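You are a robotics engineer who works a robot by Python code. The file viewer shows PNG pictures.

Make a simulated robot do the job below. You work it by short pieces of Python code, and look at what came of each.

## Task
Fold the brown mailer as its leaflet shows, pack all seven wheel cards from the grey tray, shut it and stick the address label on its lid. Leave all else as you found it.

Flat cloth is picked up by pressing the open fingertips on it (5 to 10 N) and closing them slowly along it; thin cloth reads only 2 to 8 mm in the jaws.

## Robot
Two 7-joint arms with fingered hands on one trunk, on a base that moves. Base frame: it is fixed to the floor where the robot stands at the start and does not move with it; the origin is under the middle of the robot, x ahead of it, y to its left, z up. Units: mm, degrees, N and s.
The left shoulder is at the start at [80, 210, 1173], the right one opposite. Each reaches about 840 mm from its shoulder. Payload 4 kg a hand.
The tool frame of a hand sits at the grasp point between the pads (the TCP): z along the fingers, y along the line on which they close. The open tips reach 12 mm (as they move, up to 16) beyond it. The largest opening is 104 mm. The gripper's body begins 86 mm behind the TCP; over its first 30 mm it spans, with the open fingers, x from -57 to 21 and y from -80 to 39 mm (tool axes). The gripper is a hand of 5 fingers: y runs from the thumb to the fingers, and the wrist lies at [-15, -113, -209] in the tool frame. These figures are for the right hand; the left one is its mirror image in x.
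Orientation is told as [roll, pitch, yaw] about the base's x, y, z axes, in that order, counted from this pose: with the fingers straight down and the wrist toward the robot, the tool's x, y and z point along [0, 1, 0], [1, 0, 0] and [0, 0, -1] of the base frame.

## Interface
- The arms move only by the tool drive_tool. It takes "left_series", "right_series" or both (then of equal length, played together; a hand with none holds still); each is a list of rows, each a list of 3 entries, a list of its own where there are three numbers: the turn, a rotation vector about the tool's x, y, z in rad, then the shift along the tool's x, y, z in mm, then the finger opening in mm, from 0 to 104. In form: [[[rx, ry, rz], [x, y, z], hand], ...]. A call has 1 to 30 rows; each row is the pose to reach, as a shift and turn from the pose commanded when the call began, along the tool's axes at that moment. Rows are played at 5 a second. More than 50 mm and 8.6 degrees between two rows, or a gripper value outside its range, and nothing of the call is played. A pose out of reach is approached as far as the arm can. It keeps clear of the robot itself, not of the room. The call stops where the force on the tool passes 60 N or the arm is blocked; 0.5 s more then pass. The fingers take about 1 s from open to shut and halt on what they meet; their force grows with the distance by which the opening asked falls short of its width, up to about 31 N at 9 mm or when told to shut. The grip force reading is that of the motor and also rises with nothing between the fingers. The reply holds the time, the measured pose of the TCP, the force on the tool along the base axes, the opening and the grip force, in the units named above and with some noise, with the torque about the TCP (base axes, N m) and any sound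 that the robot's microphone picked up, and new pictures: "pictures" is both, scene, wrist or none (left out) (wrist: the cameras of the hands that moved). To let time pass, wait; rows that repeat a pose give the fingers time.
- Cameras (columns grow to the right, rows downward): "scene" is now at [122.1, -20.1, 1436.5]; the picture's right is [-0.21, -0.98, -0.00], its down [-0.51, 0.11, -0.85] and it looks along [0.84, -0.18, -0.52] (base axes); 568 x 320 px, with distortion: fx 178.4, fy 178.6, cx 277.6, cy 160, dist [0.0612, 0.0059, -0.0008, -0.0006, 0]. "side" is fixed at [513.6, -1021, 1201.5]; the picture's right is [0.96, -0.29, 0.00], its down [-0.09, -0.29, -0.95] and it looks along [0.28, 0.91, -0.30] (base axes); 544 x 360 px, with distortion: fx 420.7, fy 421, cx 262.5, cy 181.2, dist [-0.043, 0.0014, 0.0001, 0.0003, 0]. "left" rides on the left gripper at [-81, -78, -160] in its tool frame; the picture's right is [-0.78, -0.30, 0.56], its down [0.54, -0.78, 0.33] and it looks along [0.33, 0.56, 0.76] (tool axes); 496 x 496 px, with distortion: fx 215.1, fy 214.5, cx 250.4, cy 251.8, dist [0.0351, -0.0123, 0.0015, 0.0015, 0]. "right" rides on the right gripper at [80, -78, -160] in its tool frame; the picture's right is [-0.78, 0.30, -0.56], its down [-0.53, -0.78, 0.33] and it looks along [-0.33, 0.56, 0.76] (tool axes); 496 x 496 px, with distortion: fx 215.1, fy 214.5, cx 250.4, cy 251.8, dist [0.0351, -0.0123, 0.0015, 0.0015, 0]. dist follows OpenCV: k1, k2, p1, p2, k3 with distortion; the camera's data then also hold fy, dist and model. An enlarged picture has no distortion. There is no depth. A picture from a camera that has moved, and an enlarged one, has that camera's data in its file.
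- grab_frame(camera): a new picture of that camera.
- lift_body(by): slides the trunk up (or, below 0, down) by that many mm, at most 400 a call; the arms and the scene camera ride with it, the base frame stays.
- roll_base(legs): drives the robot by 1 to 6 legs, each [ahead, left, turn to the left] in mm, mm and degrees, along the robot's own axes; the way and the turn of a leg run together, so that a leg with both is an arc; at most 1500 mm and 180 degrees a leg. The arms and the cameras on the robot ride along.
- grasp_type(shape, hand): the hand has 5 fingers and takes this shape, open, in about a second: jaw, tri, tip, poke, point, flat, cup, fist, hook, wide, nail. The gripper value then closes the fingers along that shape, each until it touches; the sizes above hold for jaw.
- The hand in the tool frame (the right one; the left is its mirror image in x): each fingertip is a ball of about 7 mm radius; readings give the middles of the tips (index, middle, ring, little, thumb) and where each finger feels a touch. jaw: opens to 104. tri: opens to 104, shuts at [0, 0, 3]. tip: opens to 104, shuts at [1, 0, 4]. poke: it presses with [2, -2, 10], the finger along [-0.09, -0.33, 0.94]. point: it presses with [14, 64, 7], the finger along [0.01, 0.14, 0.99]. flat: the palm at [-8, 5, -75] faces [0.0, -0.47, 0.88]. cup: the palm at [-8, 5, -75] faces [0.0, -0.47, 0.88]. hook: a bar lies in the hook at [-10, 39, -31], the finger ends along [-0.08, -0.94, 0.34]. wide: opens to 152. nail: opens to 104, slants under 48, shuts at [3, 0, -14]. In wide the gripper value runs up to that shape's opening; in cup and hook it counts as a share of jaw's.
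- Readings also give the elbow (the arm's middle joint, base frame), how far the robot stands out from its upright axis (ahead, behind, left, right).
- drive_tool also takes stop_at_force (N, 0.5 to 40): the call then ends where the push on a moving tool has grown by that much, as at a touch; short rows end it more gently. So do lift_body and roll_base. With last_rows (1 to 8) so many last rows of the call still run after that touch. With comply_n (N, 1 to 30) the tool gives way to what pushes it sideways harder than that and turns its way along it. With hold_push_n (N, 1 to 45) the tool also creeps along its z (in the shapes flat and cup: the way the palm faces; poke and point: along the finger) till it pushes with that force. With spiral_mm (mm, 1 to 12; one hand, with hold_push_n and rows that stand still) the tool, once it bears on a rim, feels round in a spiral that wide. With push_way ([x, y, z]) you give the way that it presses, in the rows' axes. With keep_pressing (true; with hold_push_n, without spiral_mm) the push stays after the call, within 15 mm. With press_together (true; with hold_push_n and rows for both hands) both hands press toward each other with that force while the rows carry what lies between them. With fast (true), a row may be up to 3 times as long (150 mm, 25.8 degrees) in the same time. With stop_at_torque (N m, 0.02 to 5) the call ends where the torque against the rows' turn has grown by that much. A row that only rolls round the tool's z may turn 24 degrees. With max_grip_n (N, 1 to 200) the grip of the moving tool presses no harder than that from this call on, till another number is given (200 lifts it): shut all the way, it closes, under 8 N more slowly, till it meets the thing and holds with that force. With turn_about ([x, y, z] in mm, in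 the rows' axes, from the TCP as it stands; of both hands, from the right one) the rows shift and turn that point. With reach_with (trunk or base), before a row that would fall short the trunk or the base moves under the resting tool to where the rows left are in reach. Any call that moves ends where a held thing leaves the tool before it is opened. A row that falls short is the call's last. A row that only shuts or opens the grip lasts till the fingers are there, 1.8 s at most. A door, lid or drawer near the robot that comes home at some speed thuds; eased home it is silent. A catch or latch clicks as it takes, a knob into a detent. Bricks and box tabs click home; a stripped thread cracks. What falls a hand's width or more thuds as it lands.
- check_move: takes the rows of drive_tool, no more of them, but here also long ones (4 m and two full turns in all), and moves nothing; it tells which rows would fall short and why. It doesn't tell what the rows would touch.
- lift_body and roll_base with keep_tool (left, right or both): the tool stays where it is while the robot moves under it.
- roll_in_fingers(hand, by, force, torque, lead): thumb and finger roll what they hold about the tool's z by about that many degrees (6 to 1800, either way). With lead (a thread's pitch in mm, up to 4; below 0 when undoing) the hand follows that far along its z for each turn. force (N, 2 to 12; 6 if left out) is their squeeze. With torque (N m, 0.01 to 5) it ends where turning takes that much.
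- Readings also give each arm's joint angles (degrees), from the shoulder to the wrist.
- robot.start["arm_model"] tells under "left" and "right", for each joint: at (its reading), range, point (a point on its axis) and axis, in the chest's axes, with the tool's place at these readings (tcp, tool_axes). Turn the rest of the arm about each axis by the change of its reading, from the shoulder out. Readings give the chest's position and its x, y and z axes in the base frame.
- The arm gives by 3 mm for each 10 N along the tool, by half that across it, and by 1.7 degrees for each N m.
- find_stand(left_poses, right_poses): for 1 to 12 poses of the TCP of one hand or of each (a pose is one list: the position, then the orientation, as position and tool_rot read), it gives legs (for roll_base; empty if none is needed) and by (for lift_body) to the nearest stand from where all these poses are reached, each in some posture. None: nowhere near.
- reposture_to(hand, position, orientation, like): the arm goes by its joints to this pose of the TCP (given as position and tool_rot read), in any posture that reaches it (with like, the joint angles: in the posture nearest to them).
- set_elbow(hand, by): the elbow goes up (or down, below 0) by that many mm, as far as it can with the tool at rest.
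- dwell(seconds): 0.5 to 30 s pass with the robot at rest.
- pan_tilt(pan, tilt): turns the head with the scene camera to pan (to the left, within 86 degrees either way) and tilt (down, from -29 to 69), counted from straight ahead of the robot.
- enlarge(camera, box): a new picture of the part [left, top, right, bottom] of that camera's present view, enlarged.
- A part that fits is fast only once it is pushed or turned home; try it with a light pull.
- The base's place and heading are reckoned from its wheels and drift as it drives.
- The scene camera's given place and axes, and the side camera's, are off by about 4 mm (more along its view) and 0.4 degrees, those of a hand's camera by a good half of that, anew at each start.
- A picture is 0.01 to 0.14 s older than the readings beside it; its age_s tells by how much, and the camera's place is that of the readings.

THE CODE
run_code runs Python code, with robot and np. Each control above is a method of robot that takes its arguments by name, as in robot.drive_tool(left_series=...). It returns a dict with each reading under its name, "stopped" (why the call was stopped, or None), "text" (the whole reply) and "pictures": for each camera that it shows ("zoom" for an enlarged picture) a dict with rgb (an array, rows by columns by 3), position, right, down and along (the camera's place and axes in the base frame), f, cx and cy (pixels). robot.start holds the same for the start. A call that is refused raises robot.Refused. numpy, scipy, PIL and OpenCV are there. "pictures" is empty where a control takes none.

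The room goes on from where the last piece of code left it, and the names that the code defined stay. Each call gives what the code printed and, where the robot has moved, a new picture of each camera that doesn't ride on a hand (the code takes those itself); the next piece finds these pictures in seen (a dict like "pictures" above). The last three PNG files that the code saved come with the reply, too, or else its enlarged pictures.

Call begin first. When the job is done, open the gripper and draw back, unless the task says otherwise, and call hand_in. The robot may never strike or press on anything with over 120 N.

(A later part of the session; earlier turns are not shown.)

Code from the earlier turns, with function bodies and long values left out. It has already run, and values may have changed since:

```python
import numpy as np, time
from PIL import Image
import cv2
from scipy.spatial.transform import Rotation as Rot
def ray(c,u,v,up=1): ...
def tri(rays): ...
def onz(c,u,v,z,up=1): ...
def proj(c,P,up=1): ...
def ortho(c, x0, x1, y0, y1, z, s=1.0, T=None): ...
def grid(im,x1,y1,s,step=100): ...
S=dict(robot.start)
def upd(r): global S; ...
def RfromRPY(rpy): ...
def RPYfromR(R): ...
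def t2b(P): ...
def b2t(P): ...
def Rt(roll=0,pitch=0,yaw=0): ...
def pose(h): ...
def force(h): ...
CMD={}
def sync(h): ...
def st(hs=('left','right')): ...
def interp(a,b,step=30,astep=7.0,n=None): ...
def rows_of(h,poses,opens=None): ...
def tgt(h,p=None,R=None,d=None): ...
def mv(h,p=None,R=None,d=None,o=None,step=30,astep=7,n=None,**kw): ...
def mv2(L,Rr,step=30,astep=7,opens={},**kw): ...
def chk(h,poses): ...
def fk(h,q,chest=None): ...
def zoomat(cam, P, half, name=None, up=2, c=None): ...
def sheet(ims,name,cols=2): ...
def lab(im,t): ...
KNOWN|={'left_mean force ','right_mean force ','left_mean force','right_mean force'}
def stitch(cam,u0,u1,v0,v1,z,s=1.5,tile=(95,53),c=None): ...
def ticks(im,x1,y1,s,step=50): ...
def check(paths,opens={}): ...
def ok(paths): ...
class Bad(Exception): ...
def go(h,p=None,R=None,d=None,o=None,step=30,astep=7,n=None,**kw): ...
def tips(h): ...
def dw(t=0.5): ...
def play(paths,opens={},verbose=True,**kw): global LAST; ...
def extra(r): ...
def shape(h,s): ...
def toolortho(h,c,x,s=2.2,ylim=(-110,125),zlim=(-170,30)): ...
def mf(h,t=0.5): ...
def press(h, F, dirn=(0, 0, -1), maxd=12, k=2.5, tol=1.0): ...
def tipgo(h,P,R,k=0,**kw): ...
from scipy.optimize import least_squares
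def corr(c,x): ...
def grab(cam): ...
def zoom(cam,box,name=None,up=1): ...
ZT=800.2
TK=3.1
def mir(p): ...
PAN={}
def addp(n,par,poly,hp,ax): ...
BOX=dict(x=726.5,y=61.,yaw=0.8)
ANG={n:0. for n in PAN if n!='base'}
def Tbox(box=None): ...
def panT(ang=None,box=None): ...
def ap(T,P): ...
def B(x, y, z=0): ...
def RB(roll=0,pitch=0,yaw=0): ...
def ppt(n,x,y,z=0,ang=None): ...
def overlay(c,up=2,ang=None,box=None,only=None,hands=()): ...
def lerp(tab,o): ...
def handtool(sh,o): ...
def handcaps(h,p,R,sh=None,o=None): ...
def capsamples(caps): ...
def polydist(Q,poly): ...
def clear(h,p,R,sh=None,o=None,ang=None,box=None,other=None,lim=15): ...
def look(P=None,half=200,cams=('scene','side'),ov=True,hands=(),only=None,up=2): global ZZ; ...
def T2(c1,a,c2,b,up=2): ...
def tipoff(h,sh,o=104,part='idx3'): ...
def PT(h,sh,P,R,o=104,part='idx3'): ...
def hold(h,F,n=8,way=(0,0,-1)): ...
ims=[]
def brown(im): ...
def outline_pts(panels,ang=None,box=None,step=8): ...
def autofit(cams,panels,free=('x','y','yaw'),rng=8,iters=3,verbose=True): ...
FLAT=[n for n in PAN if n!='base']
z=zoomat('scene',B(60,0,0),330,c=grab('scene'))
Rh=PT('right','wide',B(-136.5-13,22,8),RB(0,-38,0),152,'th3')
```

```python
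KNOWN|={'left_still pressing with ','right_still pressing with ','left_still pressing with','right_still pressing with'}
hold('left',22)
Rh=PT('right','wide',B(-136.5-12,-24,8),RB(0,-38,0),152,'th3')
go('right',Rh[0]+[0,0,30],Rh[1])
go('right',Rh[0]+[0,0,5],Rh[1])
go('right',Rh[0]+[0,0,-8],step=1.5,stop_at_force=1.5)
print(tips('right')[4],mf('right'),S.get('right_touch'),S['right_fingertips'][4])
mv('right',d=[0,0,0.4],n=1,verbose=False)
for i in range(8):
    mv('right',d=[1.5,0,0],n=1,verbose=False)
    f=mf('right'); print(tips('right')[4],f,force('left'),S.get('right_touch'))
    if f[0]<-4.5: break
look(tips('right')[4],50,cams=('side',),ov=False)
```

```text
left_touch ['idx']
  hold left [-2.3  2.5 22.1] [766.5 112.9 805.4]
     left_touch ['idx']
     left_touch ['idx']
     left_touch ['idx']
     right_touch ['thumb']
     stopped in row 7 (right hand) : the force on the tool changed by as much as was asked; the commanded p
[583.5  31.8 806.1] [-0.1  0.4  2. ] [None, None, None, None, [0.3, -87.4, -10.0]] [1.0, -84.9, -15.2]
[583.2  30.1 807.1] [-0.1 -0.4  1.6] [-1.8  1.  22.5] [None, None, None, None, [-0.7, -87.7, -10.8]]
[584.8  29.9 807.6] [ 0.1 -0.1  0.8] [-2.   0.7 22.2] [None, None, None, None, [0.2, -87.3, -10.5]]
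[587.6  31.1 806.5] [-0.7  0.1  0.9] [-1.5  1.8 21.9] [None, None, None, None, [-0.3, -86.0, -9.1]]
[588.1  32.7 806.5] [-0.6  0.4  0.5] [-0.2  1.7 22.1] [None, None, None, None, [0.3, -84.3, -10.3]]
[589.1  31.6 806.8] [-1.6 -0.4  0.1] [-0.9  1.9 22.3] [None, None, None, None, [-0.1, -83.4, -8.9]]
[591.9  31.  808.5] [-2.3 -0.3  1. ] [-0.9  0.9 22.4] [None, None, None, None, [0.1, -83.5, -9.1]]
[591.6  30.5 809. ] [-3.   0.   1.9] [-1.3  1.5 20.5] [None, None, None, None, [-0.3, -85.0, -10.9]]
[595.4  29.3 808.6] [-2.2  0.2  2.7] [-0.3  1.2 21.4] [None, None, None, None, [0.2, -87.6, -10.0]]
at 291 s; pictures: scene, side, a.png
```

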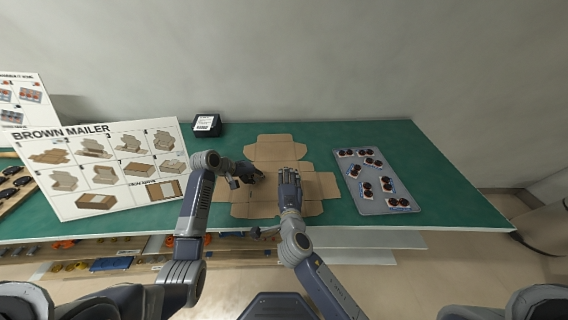

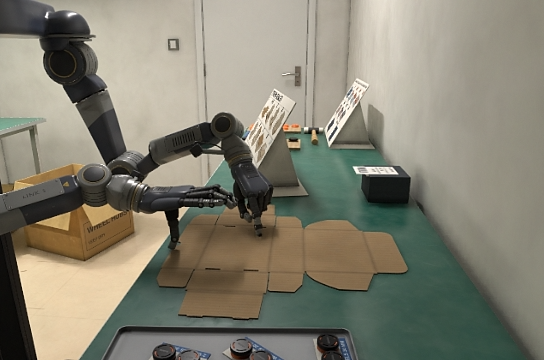

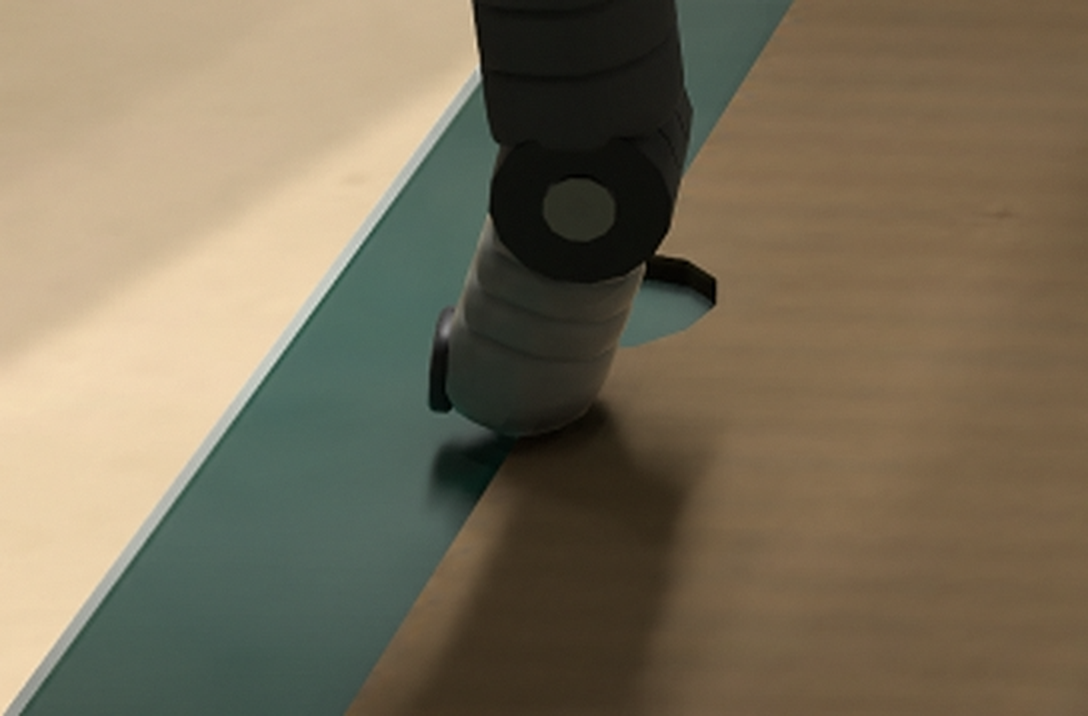

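```python
go('right',d=[-10,-20,40])
go('right',[600,-130,920],Rt(0,-30,0))
sync('left')
hold('left',10)
w=[float(x) for x in CMD['left'][1].T@np.array([0,0,-1.])]
play({'left':interp(CMD['left'],tgt('left',d=[-68,0,0]),step=4)},hold_push_n=10,keep_pressing=True,push_way=w)
st(); print(tips('left')[0])
BOX['x']-=62
z=zoomat('scene',B(60,0,0),330,c=grab('scene'))
autofit([z],['lid','lfL','lfR','tuck','beL','beR','siR','soR'],rng=12,iters=4)
look(half=300)
```

```text
left_touch ['idx']
     left_touch ['idx']
     left_touch ['idx']
  hold left [ 3.3 -2.9 10.3] [765.8 115.  809. ]
     left_touch ['idx']
L p [667.3 172.7 809.9] rpy [  0.1   1.6 -48.5] F [2.7 0.5 9.2] w 0.0 gf 0.1 point q [ 10  15 -11 100  28 -89 -41] elb [344. 270. 880.]
R p [ 603.4 -130.6  918.6] rpy [  0.1 -30.1  -0. ] F [0.6 0.8 0.6] w 152.0 gf 0.1 wide q [ -4 -28  -2 139  -8 -44   8] elb [ 128. -174.  920.]
[698.3 116.9 808.1]
fit {'x': 703.3, 'y': 60.5, 'yaw': 4.5} n 83 med 0.75
at 299 s; pictures: scene, side, a.png, b.png
```

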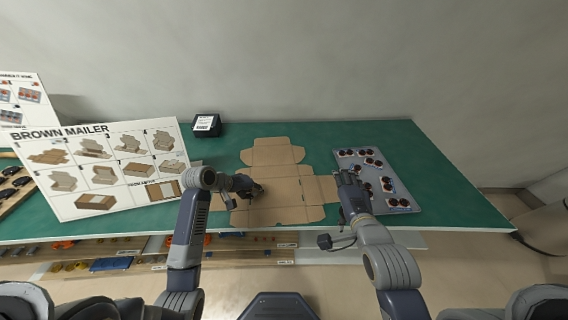

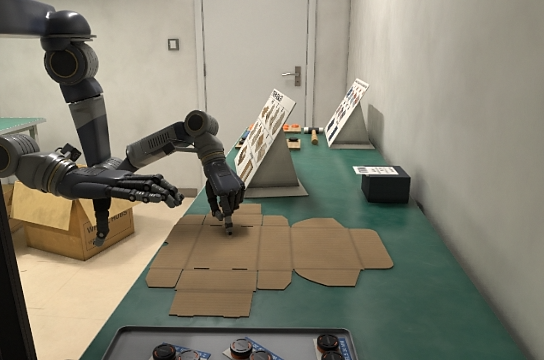

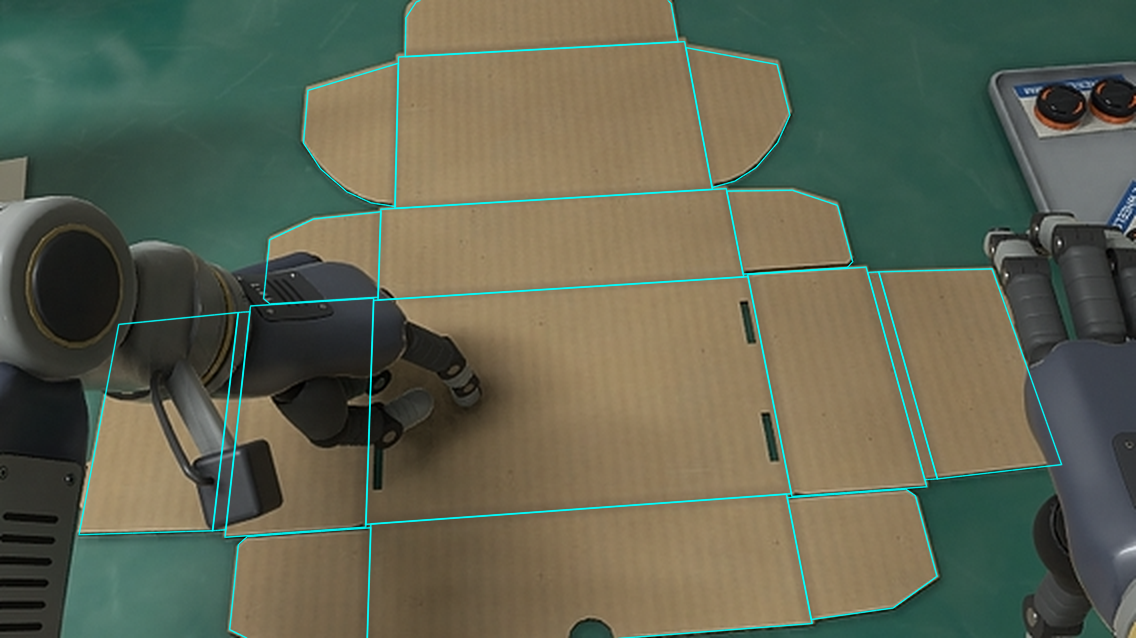

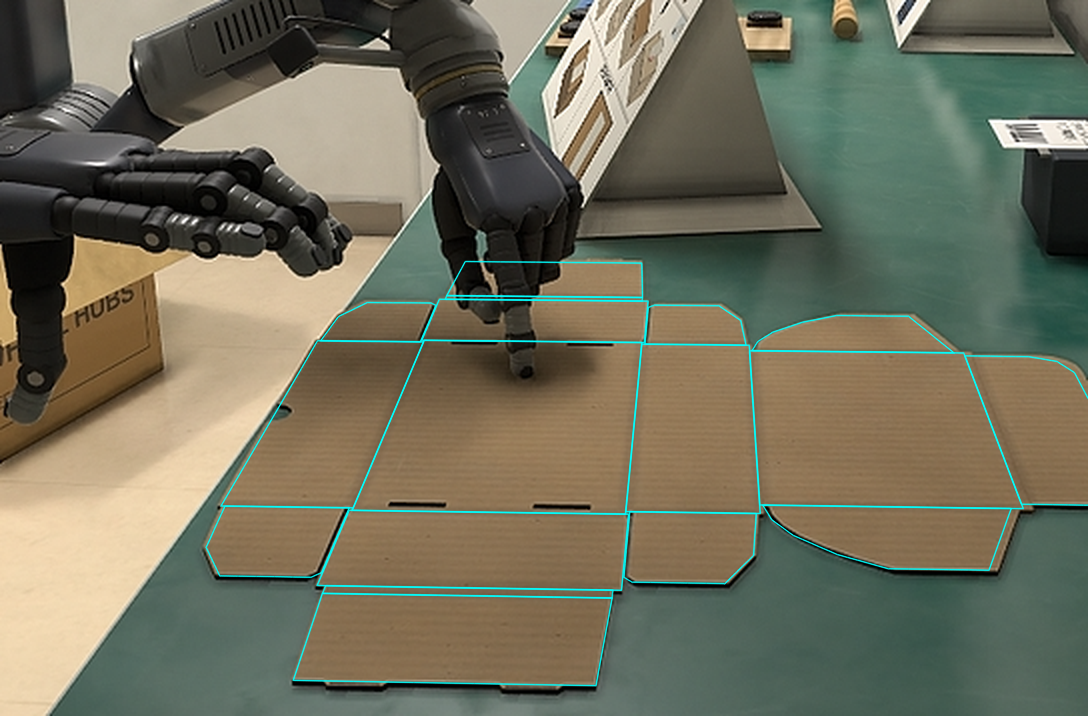

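```python
def pw(h,way=(0,0,-1)): return [float(x) for x in CMD[h][1].T@np.array(way,float)]
sync('left')
go('left',d=[0,0,60])
go('right',[580,-200,930],Rt(0,-30,0))
shape('left','wide')
go('left',B(22,10,60),RB(0,-1,0))
go('left',B(22,10,5))
go('left',B(22,10,-15),step=3,stop_at_force=2)
hold('left',8)
print(S.get('left_touch'))
p0=CMD['left'][0]
play({'left':interp(CMD['left'],(p0+[-35,0,0],Rt(0,-1,1)),step=3)},hold_push_n=8,push_way=pw('left'))
BOX['x']-=35; BOX['yaw']=1
z=zoomat('scene',B(60,0,0),330,c=grab('scene'))
autofit([z],['lid','lfL','lfR','tuck','beL','beR','siR','soR'],rng=12,iters=4)
st(['left'])
```

```text
! left off target by [ 0.3 -4.3 -2. ]
  ! left off target by [-2.6 -1.6 -4.8]
  ! left off target by [-1.   0.1 -4.6]
     left_touch ['mid']
     stopped in row 4 (left hand) : the force on the tool changed by as much as was asked; the commanded p
     left_touch ['mid', 'thumb']
  hold left [-1.4  0.8  9.8] [806.7  70.4 811.4]
[None, [7.2, 88.0, -5.6], None, None, [0.0, -83.5, -9.6]]
     left_touch ['mid', 'thumb']
fit {'x': 688.1, 'y': 61.2, 'yaw': 3.6} n 105 med 0.68
L p [691.   70.7 796.1] rpy [-0.4 -1.3  1.2] F [ 2.9 -0.8  9.3] w 151.5 gf 0.0 wide q [-16  16 -19  95 -17 -79  36] elb [353. 247. 881.]
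at 312 s; pictures: scene, side, 496_zoom.png
```

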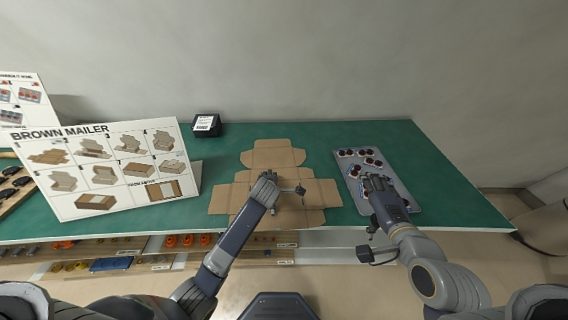

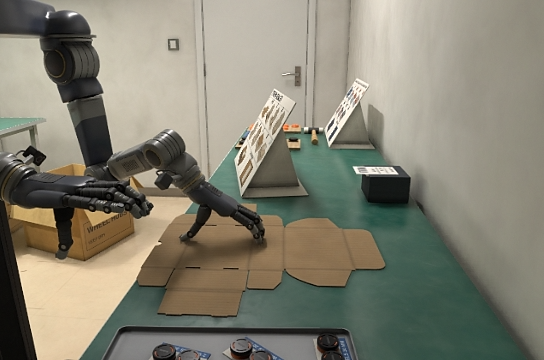

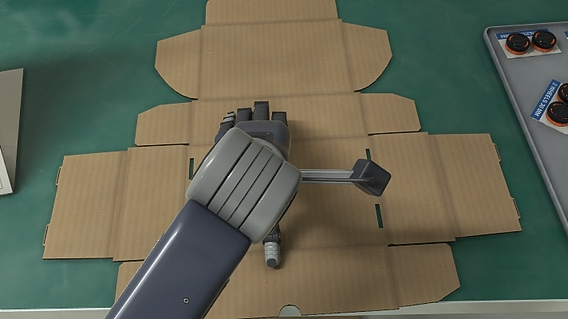

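```python
go('left',d=[0,0,25]); dw(); sync('left')
go('left',B(25,10,15),RB(0,-5,0))
go('left',B(25,10,-15),step=3,stop_at_force=2)
press('left',8)
print(S.get('left_touch'))
p0=CMD['left'][0]
go('left',p0+[-22,0,0],Rt(0,-5,0),step=8)
print(force('left'),S.get('left_touch'))
BOX['x']-=20; BOX['yaw']=2
z=zoomat('scene',B(60,0,0),330,c=grab('scene'))
autofit([z],['lid','lfL','lfR','tuck','beL','beR','siR','soR','siL'],rng=12,iters=4)
st(['left'])
```

```text
left_touch ['thumb']
     stopped in row 7 (left hand) : the force on the tool changed by as much as was asked; the commanded p
  press left 7.5 N after 5.6 mm
[None, None, None, None, [-0.1, -84.2, -9.8]]
     left_touch ['thumb']
[ 3.5 -0.9  7.7] [None, None, None, None, [-0.9, -84.0, -9.8]]
fit {'x': 674.9, 'y': 63.2, 'yaw': 3.0} n 140 med 0.76
L p [693.9  73.6 797.9] rpy [ 0.1 -4.   0.4] F [ 3.5 -0.9  7.7] w 152.1 gf 0.1 wide q [-15  14 -20  97 -19 -76  35] elb [342. 251. 879.]
at 321 s; pictures: scene, side, 517_zoom.png
```

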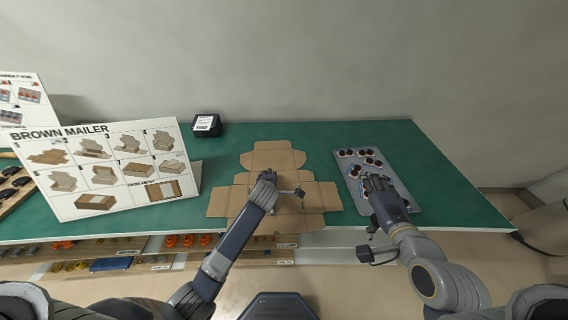

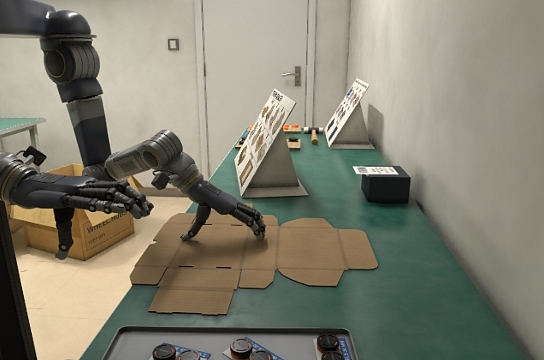

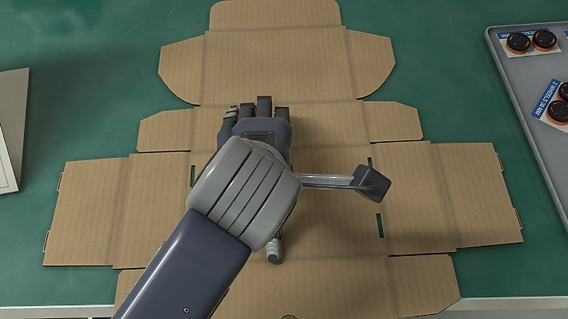

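```python
go('left',d=[0,0,50])
shape('left','point')
Lh=PT('left','point',B(35,55,10.1),RB(0,-3,-52))
print(clear('left',*Lh,'point',ang={'front':135}))
go('left',Lh[0]+[0,0,50],Lh[1]); dw(); sync('left')
go('left',Lh[0]+[0,0,6],Lh[1])
go('left',Lh[0]+[0,0,-5],step=2,stop_at_force=2)
hold('left',16)
shape('right','jaw')
RF=RB(0,-45,0)
def fw(th,d=55,y=-50,off=-9.6): return PT('right','jaw',ppt('front',-69-d,y,off,{'front':th}),RF,60,'th3')
P0=fw(0,57); P0=(P0[0]+[0,0,-12],RF)
print(P0[0], tipoff('right','jaw',60,'th3'))
path=[(P0[0]+[-40,0,60],RF),(P0[0]+[-40,0,0],RF),P0]+[fw(t) for t in range(0,136,15)]
print(check({'right':path}))
oc=handcaps('left',*pose('left'))
for t in range(0,136,45): print(t,clear('right',*fw(t),'jaw',60,ang={'front':t},other=oc))
```

```text
[(-0.0, 'base', 'idx3'), (3.1, 'table', 'idx3'), (4.6, 'feL', 'th2'), (5.6, 'feL', 'th1'), (7.2, 'front', 'th2'), (13.7, 'base', 'idx2'), (14.4, 'front', 'th1')]
     left_touch ['idx']
     stopped in row 6 (left hand) : the force on the tool changed by as much as was asked; the commanded p
     left_touch ['idx']
  hold left [-3.6  2.6 16.6] [706.8 118.9 807.4]
     left_touch ['idx']
[576.4   7.9 809.1] [  0. -38.   3.]
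every row is in reach
right fingertips at the last pose, as now bent (base frame): [[661.0, -256.0, 916.0], [657.0, -273.0, 916.0], [651.0, -287.0, 922.0], [630.0, -297.0, 934.0], [580.0, -232.0, 833.0]]
0 [(-15.6, 'table', 'th3'), (-4.5, 'front', 'th3'), (-2.2, 'front', 'th2')]
45 [(0.5, 'front', 'th3'), (8.2, 'front', 'th2')]
90 [(0.5, 'front', 'th3')]
135 [(0.5, 'front', 'th3')]
at 332 s; pictures: scene, side
```

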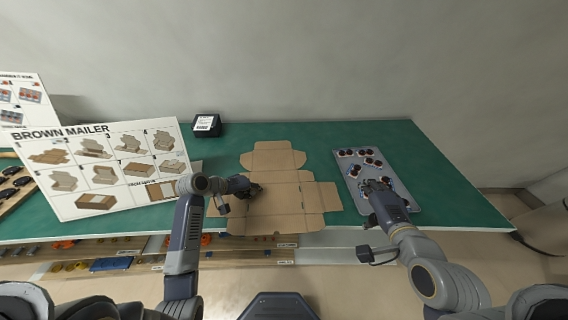

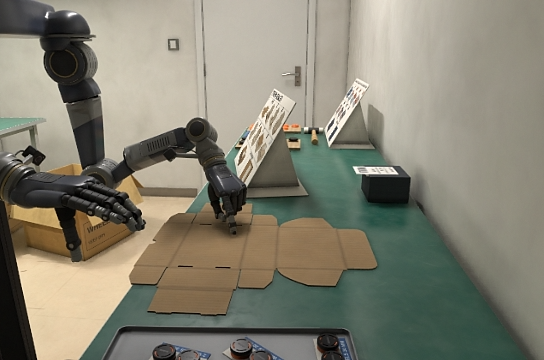

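```python
KNOWN|={'left_touch','right_touch'}
def touch(h): 
    t=S.get(h+'_touch'); return [] if t is None else [n for n,x in zip(['idx','mid','ring','lit','thumb'],t) if x is not None]
P0=fw(0,59); P0=(P0[0]+[0,0,-12],RF)
go('right',P0[0]+[-35,-20,70],RF,o=60)
go('right',P0[0]+[-35,0,0])
go('right',P0[0],step=6,stop_at_force=3)
print(tips('right')[4],force('right'),touch('right'))
for t,d in [(3,59),(8,58),(15,57),(25,56),(35,55),(45,55)]:
    go('right',fw(t,d)[0],step=5)
    print(t,tips('right')[4],mf('right'),touch('right'),force('left'))
ANG['front']=45
look(B(-60,0,30),150,cams=('side',))
```

```text
[550.3   5.7 781.3] [ 0.1 -0.1  0.3] []
3 [547.3   5.5 793.1] [ 0.   0.3 -1.9] ['thumb'] [-0.9 -1.9 16.1]
8 [550.6   6.2 801.2] [-0.9 -0.3 -2.9] ['thumb'] [-0.6 -0.5 17.8]
15 [550.    6.9 806.5] [-1.7 -0.8 -2.9] ['thumb'] [-0.2 -0.7 16.6]
25 [551.5   7.8 816.2] [-2.7 -0.6 -2.9] ['thumb'] [ 0.5 -0.5 17.5]
35 [556.3   8.2 824.9] [-3.4 -1.1 -3.3] ['thumb'] [ 0.9 -0.9 17.2]
45 [562.5   5.5 834.9] [-3.5 -1.8 -2.5] ['thumb'] [ 1.5 -0.7 15.1]
at 348 s; pictures: scene, side, a.png
```

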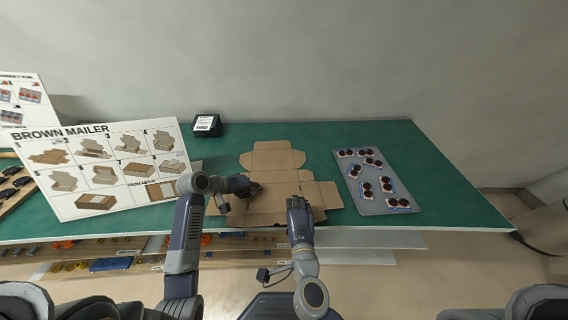

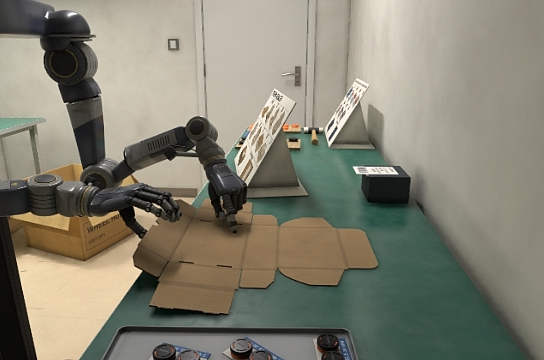

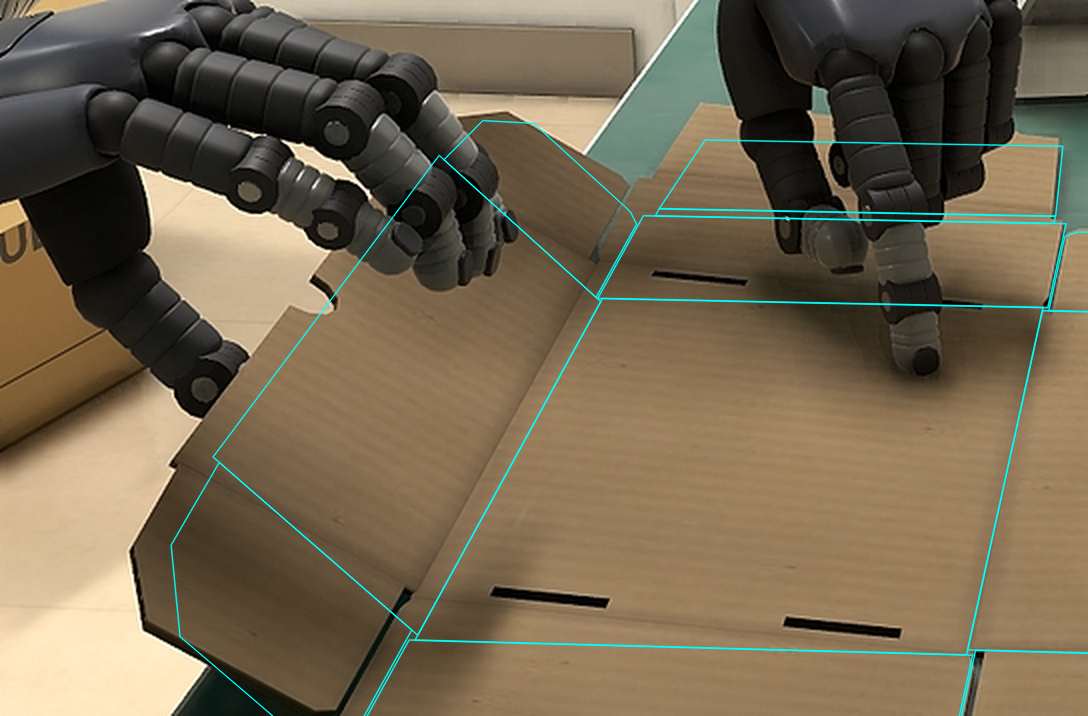

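```python
hold('left',25)
for t in [55,65,75,85,95]:
    go('right',fw(t,55)[0],step=5)
    print(t,tips('right')[4],mf('right'),touch('right'),force('left'))
ANG['front']=95
z=zoomat('side',B(-60,0,30),150,c=grab('side')); Image.fromarray(overlay(z)).save('a.png')
for t in [88,80,72,64,56,48,40]:
    go('right',fw(t,55)[0],step=5)
    f=mf('right'); print(t,tips('right')[4],f,touch('right'),force('left'))
    if not touch('right'): break
ANG['front']=t
z=zoomat('side',B(-60,0,30),150,c=grab('side')); Image.fromarray(overlay(z)).save('b.png')
```

```text
hold left [-1.1  1.4 23.9] [708.7 118.4 811.1]
55 [568.2   8.1 837.8] [-2.9 -1.5 -4.1] ['thumb'] [-0.6  0.2 24.6]
65 [578.    8.6 846.8] [-3.1 -1.8 -3.7] ['thumb'] [ 1.3 -0.4 23.3]
75 [583.6   9.  849.5] [-2.9 -1.8 -4.1] ['thumb'] [ 0.1 -0.3 23.8]
85 [595.1   8.2 854. ] [-3.4 -1.2 -3.2] ['thumb'] [ 1.6 -1.7 23. ]
95 [603.4   9.5 857.6] [-3.2 -0.5 -2.6] ['thumb'] [ 2.1 -1.5 23.4]
88 [599.3   8.1 857.2] [-2.2 -0.2 -0.6] ['thumb'] [ 2.6 -1.3 23.4]
80 [589.4   8.9 854.1] [-1.3 -0.1  0.9] ['thumb'] [ 2.6 -0.8 24.6]
72 [581.7   8.  851.8] [-1.6 -0.3 -0.1] ['thumb'] [ 2.4 -1.7 23.5]
64 [577.2   7.5 846.9] [-0.1 -0.1 -0.1] [] [ 2.8 -2.1 23.9]
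at 363 s; pictures: scene, side, a.png, b.png
```

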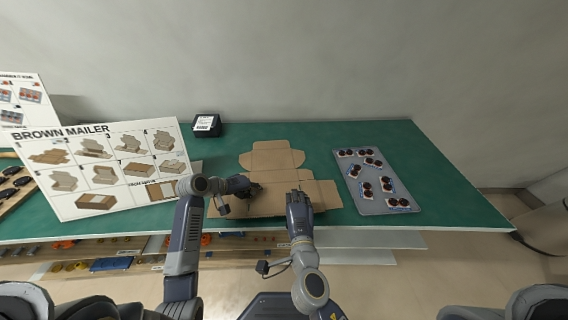

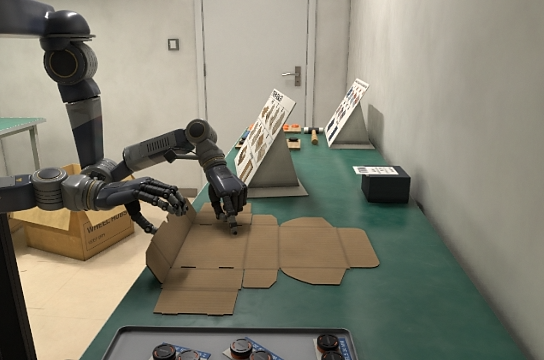

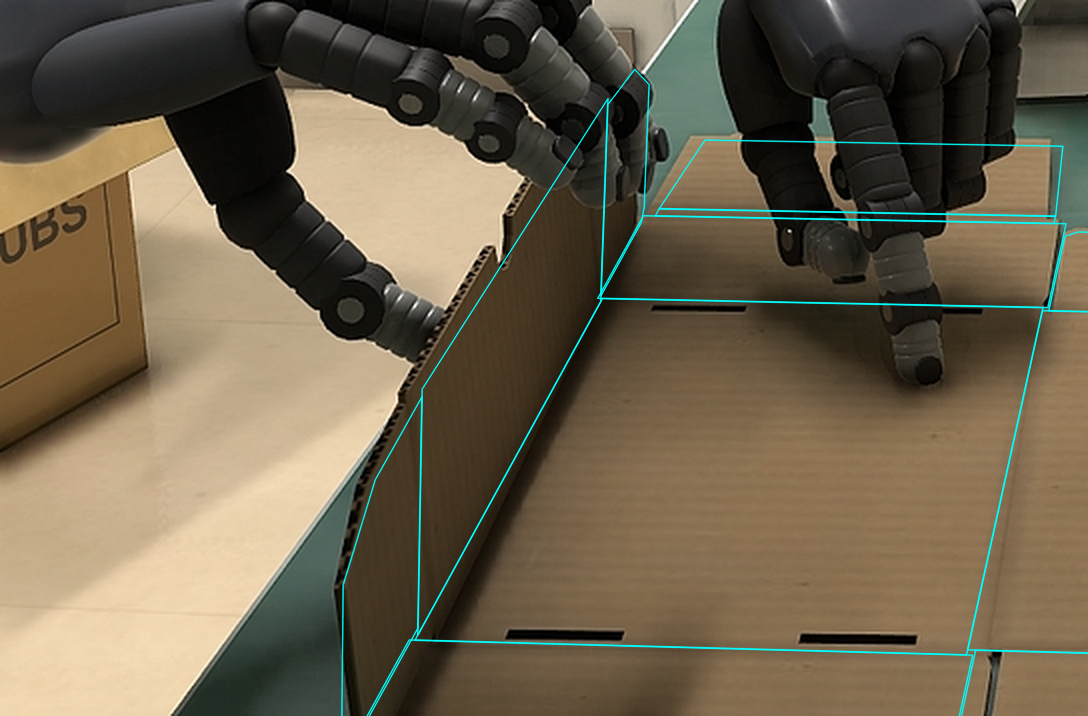

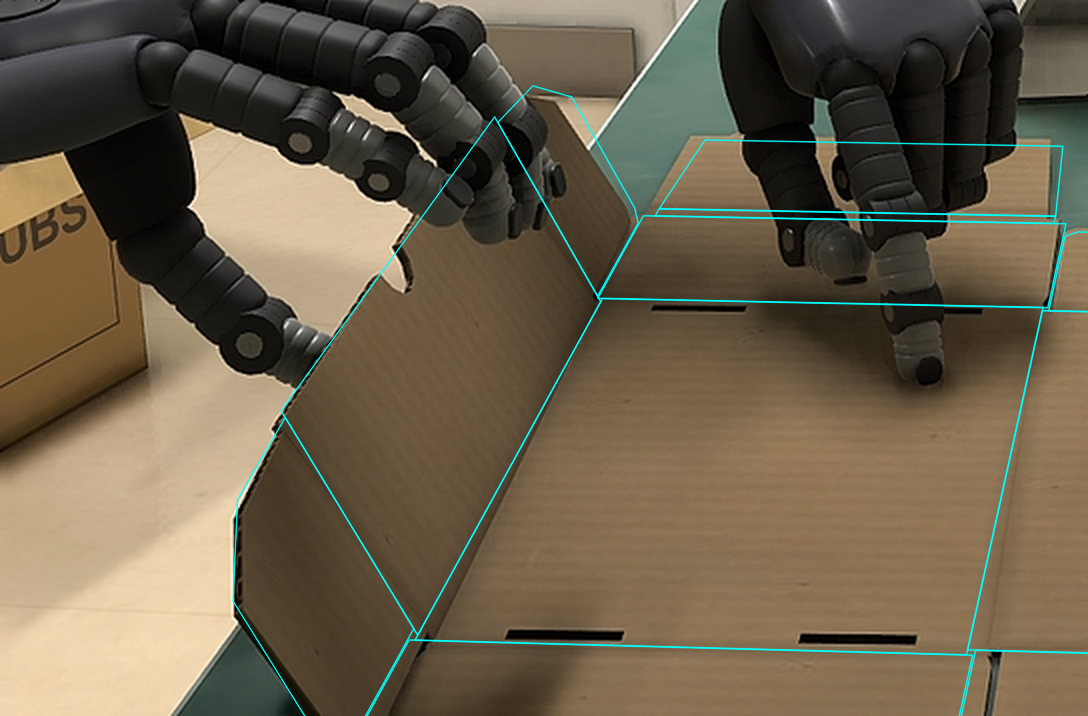

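```python
z=zoomat('scene',B(60,0,0),330,c=grab('scene')); z2=zoomat('side',B(60,0,0),300,c=grab('side'))
autofit([z,z2],['lid','lfL','lfR','tuck','beL','beR','siR','soR','siL'],rng=8,iters=3)
oc=handcaps('left',*pose('left'))
print(clear('left',*pose('left'),ang={'front':120}))
for t in [75,85,95,105,112,118]:
    go('right',fw(t,55,off=-8.5)[0],step=5)
    print(t,tips('right')[4],mf('right'),touch('right'),force('left'))
ANG['front']=118
z=zoomat('side',B(-60,0,30),150,c=grab('side')); Image.fromarray(overlay(z)).save('a.png')
for t in [105,90,75]:
    go('right',fw(t,55)[0],step=5)
ANG['front']=90
z=zoomat('side',B(-60,0,30),150,c=grab('side')); Image.fromarray(overlay(z)).save('b.png')
```

```text
fit {'x': 677.5, 'y': 62.5, 'yaw': 4.5} n 197 med 0.66
[(-3.9, 'base', 'idx3'), (-0.8, 'table', 'idx3'), (9.0, 'feL', 'th1'), (9.5, 'base', 'idx2'), (12.6, 'table', 'idx2'), (14.6, 'base', 'th2')]
75 [589.2   8.8 853.4] [-1.5  0.9 -0.6] ['thumb'] [ 1.3 -1.  24.2]
85 [597.7   8.  856.4] [-2.5  1.4 -0.7] ['thumb'] [ 1.7 -2.1 23.8]
95 [607.3   6.7 856.5] [-3.   1.3 -1.3] ['thumb'] [ 2.7 -0.5 24.5]
105 [615.8   8.3 856.1] [-3.9  1.  -1.2] ['thumb'] [ 2.  -1.4 23.9]
112 [623.6   8.8 855.4] [-3.5  0.3 -0.5] ['thumb'] [ 2.3 -1.2 23.5]
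118 [629.9   8.3 854.1] [-3.8 -0.5  0.9] ['thumb'] [ 4.  -1.3 23.6]
at 375 s; pictures: scene, side, a.png, b.png
```

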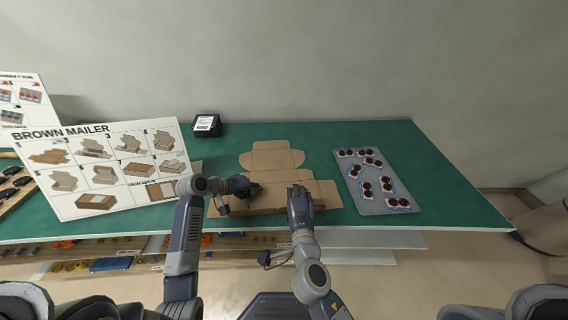

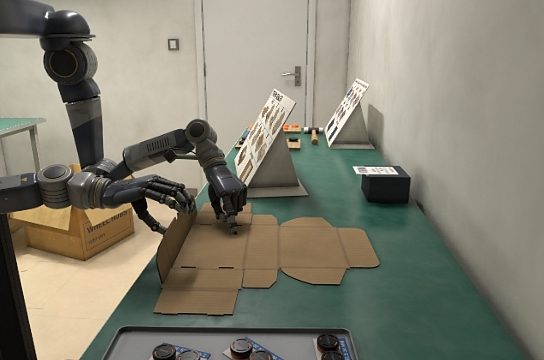

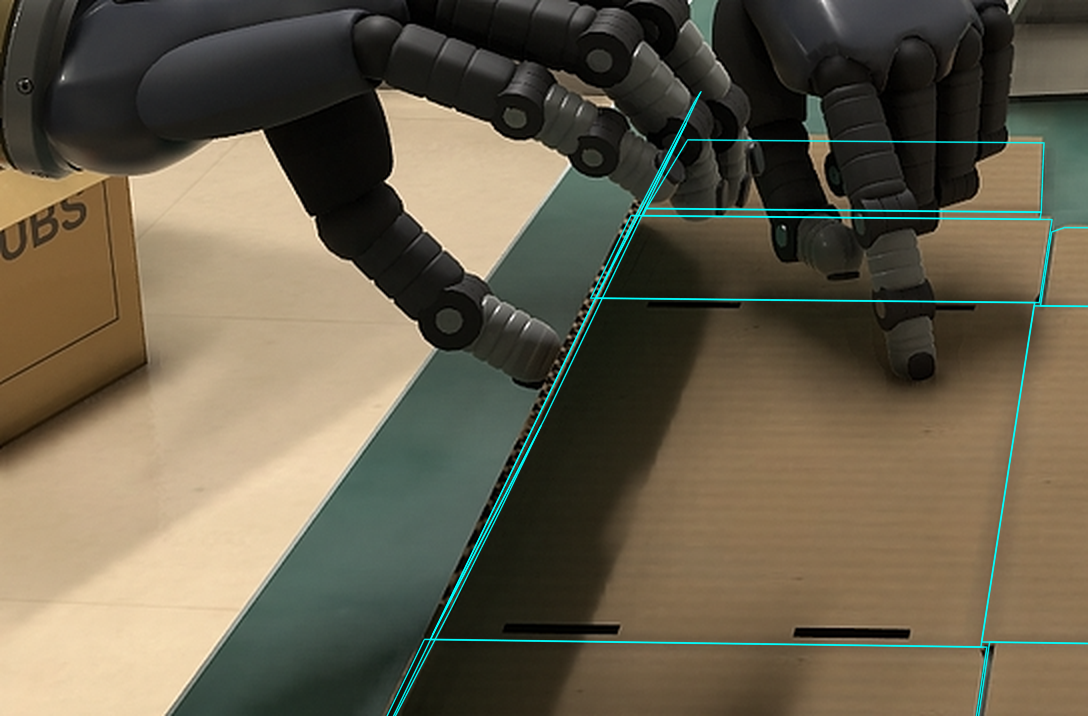

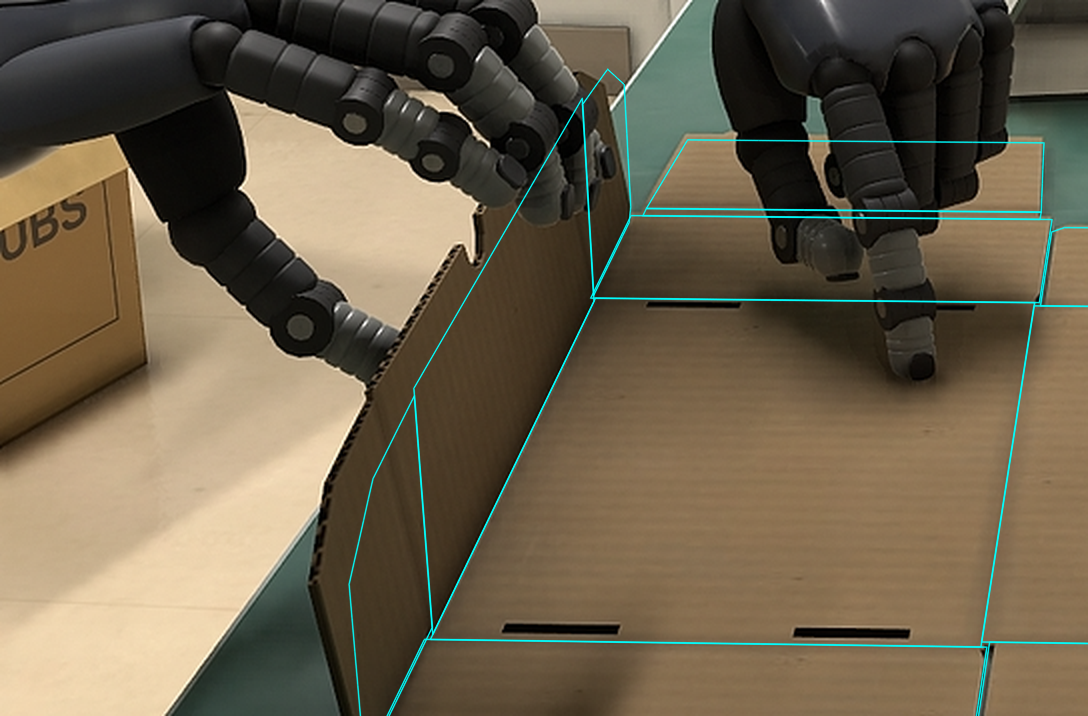

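```python
def mfit(obs,free,up=2,apply=True,prior=None):
    # obs: (camera,(u,v),panel,(x,y[,z]))
    x0=np.array([BOX[k] if k in BOX else ANG[k] for k in free],float)
    def unpack(x):
        b=dict(BOX);a=dict(ANG)
        for k,v in zip(free,x): (b if k in b else a)[k]=v
        return a,b
    def res(x):
        T=panT(*unpack(x)); r=[]
        for c,uv,n,q in obs:
            P=t2b(ap(T[n],list(q)+[0]*(3-len(q)))); k=c['f']*up/((P-c['position'])@c['along'])
            r+=list((proj(c,P,up)[0]-uv)/k)
        return np.r_[r,(x-x0)*0.01]
    s=least_squares(res,x0); a,b=unpack(s.x)
    if apply: BOX.update(b); ANG.update(a)
    print('fit',{k:round(float(v),1) for k,v in zip(free,s.x)},'res',s.fun[:-len(free)])
mfit([(z,(370,388),'front',(-136.5,-105)),(z,(313,583),'feR',(-118,-170))],['front'])
print(touch('right'))
go('right',fw(60,55)[0])
sync('left'); go('left',d=[0,0,30]); dw(); sync('left')
Lh=PT('left','point',B(42,45,10.1),RB(0,0,-68))
print(clear('left',Lh[0]+[0,0,-4],Lh[1],'point',ang={'front':135}), clear('right',*fw(133),ang={'front':133},other=handcaps('left',*Lh)))
go('left',Lh[0]+[0,0,25],Lh[1])
go('left',Lh[0]+[0,0,-5],step=3,stop_at_force=2)
hold('left',22); st()
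for t in [75,90,105,118,126,133]:
    go('right',fw(t,55,off=-8.5)[0],step=6)
    print(t,tips('right')[4],force('right'),touch('right'),force('left'))
ANG['front']=133
z=zoomat('side',B(-60,0,30),150,c=grab('side')); Image.fromarray(overlay(z)).save('a.png')
for t in [115,95,75]:
    go('right',fw(t,55)[0],step=6)
ANG['front']=90
z=zoomat('side',B(-60,0,30),150,c=grab('side')); Image.fromarray(overlay(z)).save('b.png')
```

```text
fit {'front': 80.8} res [-0.1  0.6  0.3  0.6]
[]
  ! left off target by [-2.8  3.3 -8.2]
[(-4.0, 'base', 'idx3'), (-0.9, 'table', 'idx3'), (10.0, 'base', 'idx2'), (13.1, 'table', 'idx2')] [(0.5, 'front', 'th3')]
     stopped in row 10 (left hand) : the force on the tool changed by as much as was asked; the commanded p
  hold left [-2.4  4.9 21.4] [716.  107.7 807. ]
L p [700.  172.  803.4] rpy [ -0.   -3.  -63.6] F [-2.4  4.9 21.4] w 0.0 gf 0.0 point q [ 11  23  -8  86  39 -90 -59] elb [381. 279. 888.]
R p [602.9   7.3 873.5] rpy [ -0.  -45.3   2.8] F [ 0.  -0.6 -0.5] w 60.4 gf 0.1 jaw q [ -1 -31 -35 115 -93 -30  78] elb [ 117. -175.  927.]
75 [590.7   6.9 850.8] [-0.2  0.6 -0.2] ['thumb'] [-3.2  4.6 21.9]
90 [603.    7.9 856.6] [-1.3  0.7 -1.9] ['thumb'] [-2.4  3.6 20.5]
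105 [618.4   8.9 856.3] [-3.5 -0.2 -0.3] ['thumb'] [-2.5  2.9 21.7]
118 [631.1  10.  854.2] [-4.3 -0.7  0.8] ['thumb'] [-2.2  3.3 21.8]
126 [638.1  11.3 852.3] [-4.5  0.3  1.2] ['thumb'] [-1.1  2.  21.4]
133 [642.1  10.5 850.2] [-4.8 -0.5  3. ] ['thumb'] [-0.7  1.9 22.3]
at 391 s; pictures: scene, side, a.png, b.png
```

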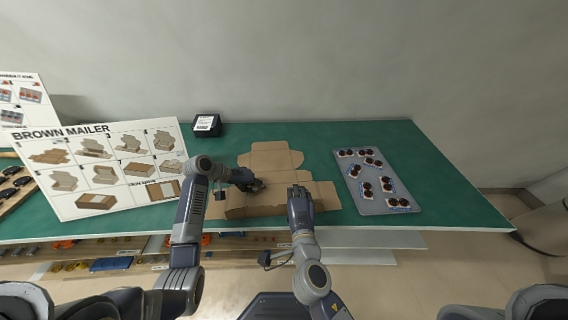

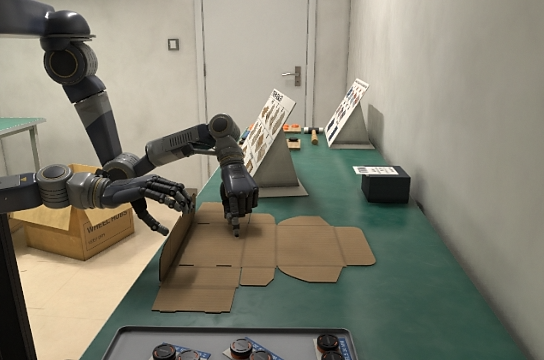

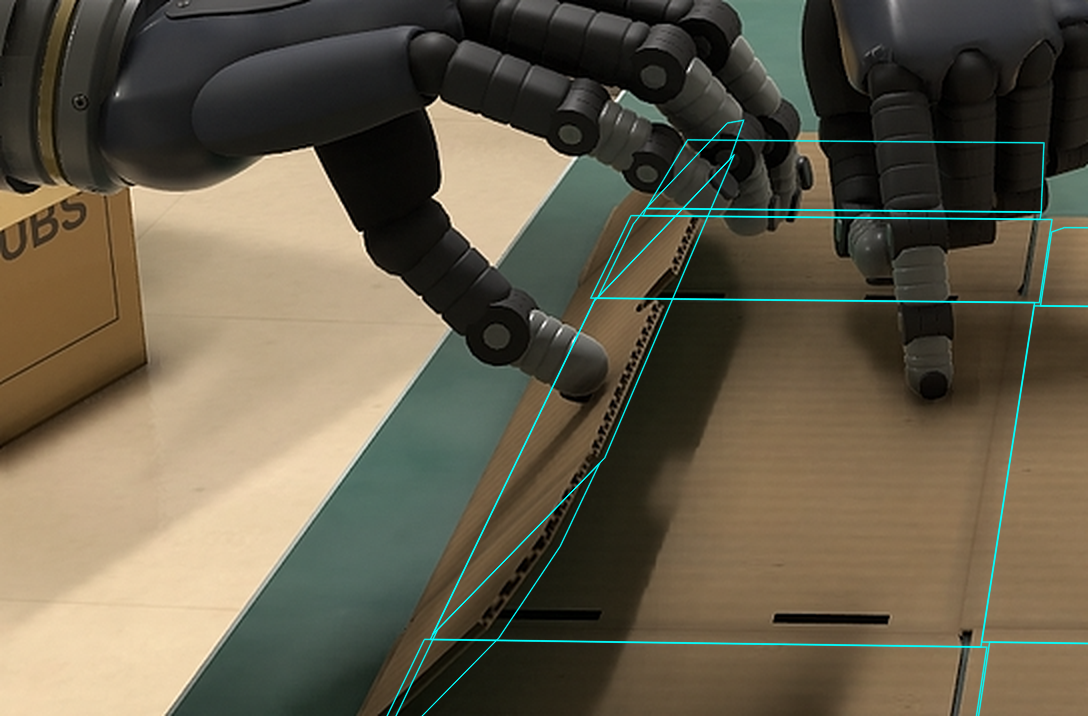

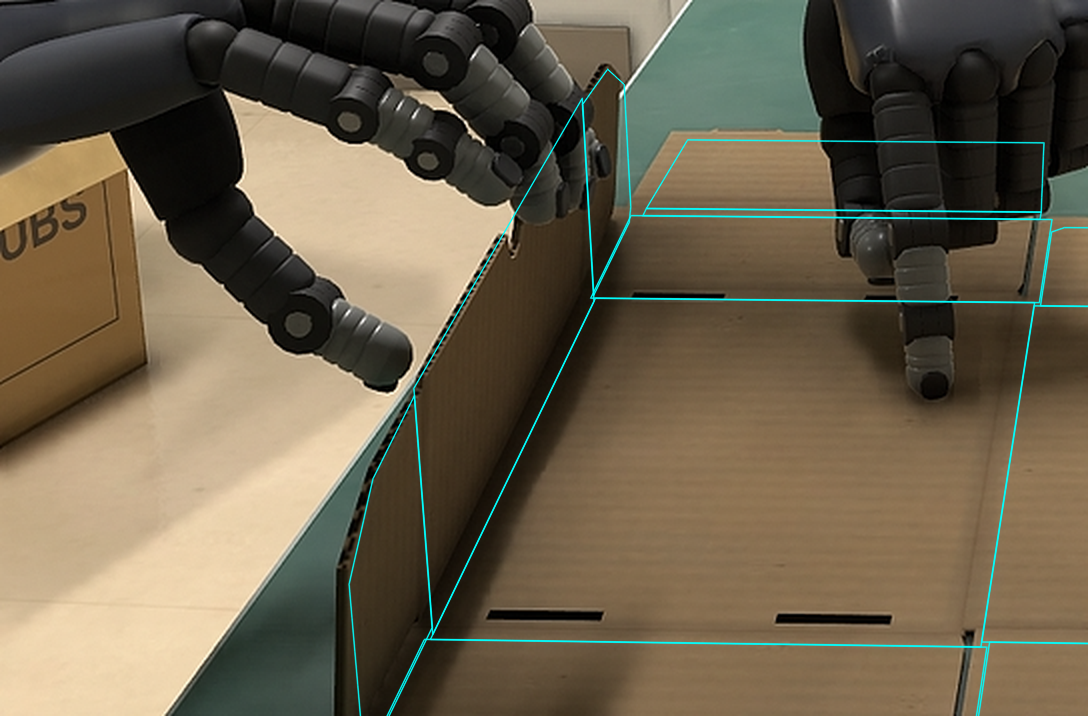

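```python
def Tbox(box=None):
    b=box or BOX; T=np.eye(4); T[:3,:3]=Rot.from_euler('z',b['yaw'],degrees=True).as_matrix(); T[:3,3]=[b['x'],b['y'],ZT+TK/2+b.get('dz',0)]
    if b.get('tilt',0):
        M=np.eye(4); R=Rot.from_euler('y',b['tilt'],degrees=True).as_matrix(); hp=np.array([69,0,0.]); M[:3,:3]=R; M[:3,3]=hp-R@hp; T=T@M
    return T
def lift(h,dz=30):
    sync(h); mv(h,d=[0,0,dz],verbose=False,step=12); dw(); sync(h)
go('right',d=[-20,0,40])
lift('left',45)
z=zoomat('scene',B(60,0,0),330,c=grab('scene')); z2=zoomat('side',B(60,0,0),300,c=grab('side'))
autofit([z,z2],['lid','lfL','lfR','tuck','beL','beR','siR','soR','siL'],rng=12,iters=4)
ANG['front']=93
Lh=PT('left','point',B(112,60,10.1),RB(0,0,-62))
def pinchpose(a,y=-50):
    bx=dict(BOX,tilt=a); T=panT({'back':a},bx)
    return (ap(T['front'],[-69-47,y,0]),RB(0,-25+a*0.8,0)),bx
for a in (0,20,35,45,55):
    Q,bx=pinchpose(a)
    print(a,Q[0],clear('left',Lh[0]+[0,0,-3],Lh[1],'point',ang={'back':a},box=bx)[2:],'\n   ',clear('right',*Q,'jaw',4,ang={'back':a},box=bx,other=handcaps('left',*Lh)))
print(check({'left':[Lh]}));print(check({'right':[pinchpose(a)[0] for a in (0,20,40,55)]}))
Image.fromarray(overlay(z2)).save('a.png')
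```

```text
fit {'x': 670.9, 'y': 70.4, 'yaw': 4.6} n 203 med 0.73
0 [608.5  15.3 848.7] [(11.0, 'back', 'idx2'), (14.1, 'table', 'idx2')] 
    [(-4.6, 'front', 'lit3'), (-2.5, 'front', 'th3'), (-1.0, 'front', 'idx2'), (-0.3, 'front', 'ring3'), (0.3, 'front', 'idx3'), (0.6, 'front', 'mid3'), (0.8, 'front', 'lit2'), (3.6, 'front', 'ring2'), (5.2, 'feR', 'lit3'), (7.9, 'feR', 'lit2'), (9.5, 'front', 'mid2'), (11.6, 'front', 'idx1'), (12.4, 'front', 'th2')]
20 [632.7  17.2 892.2] [(11.0, 'back', 'idx2'), (14.1, 'table', 'idx2')] 
    [(-6.0, 'front', 'lit3'), (-3.0, 'front', 'th3'), (-2.3, 'front', 'idx2'), (-0.6, 'front', 'ring3'), (-0.4, 'front', 'idx3'), (0.5, 'front', 'mid3'), (0.8, 'front', 'lit2'), (2.2, 'front', 'ring2'), (5.1, 'feR', 'lit3'), (7.9, 'feR', 'lit2'), (8.4, 'front', 'mid2'), (11.5, 'front', 'idx1'), (12.7, 'front', 'th2')]
35 [659.8  19.4 917.9] [(11.0, 'back', 'idx2'), (14.1, 'table', 'idx2')] 
    [(-6.9, 'front', 'lit3'), (-3.4, 'front', 'th3'), (-3.2, 'front', 'idx2'), (-1.2, 'front', 'idx3'), (-0.9, 'front', 'ring3'), (0.5, 'front', 'mid3'), (0.8, 'front', 'lit2'), (1.2, 'front', 'ring2'), (5.0, 'feR', 'lit3'), (7.3, 'front', 'mid2'), (7.9, 'feR', 'lit2'), (11.5, 'front', 'idx1'), (12.8, 'front', 'th2'), (14.8, 'front', 'ring1')]
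45 [681.2  21.1 930.8] [(11.0, 'back', 'idx2'), (14.1, 'table', 'idx2')] 
    [(-6.8, 'front', 'lit3'), (-3.9, 'front', 'idx2'), (-3.7, 'front', 'th3'), (-1.7, 'front', 'idx3'), (-1.1, 'front', 'ring3'), (0.4, 'front', 'mid3'), (0.5, 'front', 'ring2'), (0.8, 'front', 'lit2'), (5.0, 'feR', 'lit3'), (6.6, 'front', 'mid2'), (7.9, 'feR', 'lit2'), (11.5, 'front', 'idx1'), (12.8, 'front', 'th2'), (14.7, 'front', 'ring1')]
55 [704.5  23.  939.7] [(7.3, 'feL', 'wrist'), (11.0, 'back', 'idx2'), (14.1, 'table', 'idx2')] 
    [(-7.0, 'front', 'lit3'), (-4.6, 'front', 'idx2'), (-3.9, 'front', 'th3'), (-2.2, 'front', 'idx3'), (-1.3, 'front', 'ring3'), (-0.2, 'front', 'ring2'), (0.3, 'front', 'mid3'), (0.8, 'front', 'lit2'), (5.0, 'feR', 'lit3'), (5.9, 'front', 'mid2'), (7.9, 'feR', 'lit2'), (11.5, 'front', 'idx1'), (12.8, 'front', 'th2'), (14.7, 'front', 'ring1')]
every row is in reach
left fingertips at the last pose, as now bent (base frame): [[772.0, -172.0, 810.0], [784.0, -100.0, 867.0], [798.0, -94.0, 872.0], [810.0, -92.0, 877.0], [763.0, -142.0, 837.0]]
every row is in reach
right fingertips at the last pose, as now bent (base frame): [[692.0, -257.0, 925.0], [687.0, -273.0, 925.0], [684.0, -289.0, 928.0], [684.0, -306.0, 939.0], [623.0, -240.0, 950.0]]
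at 394 s; pictures: scene, side, a.png
```

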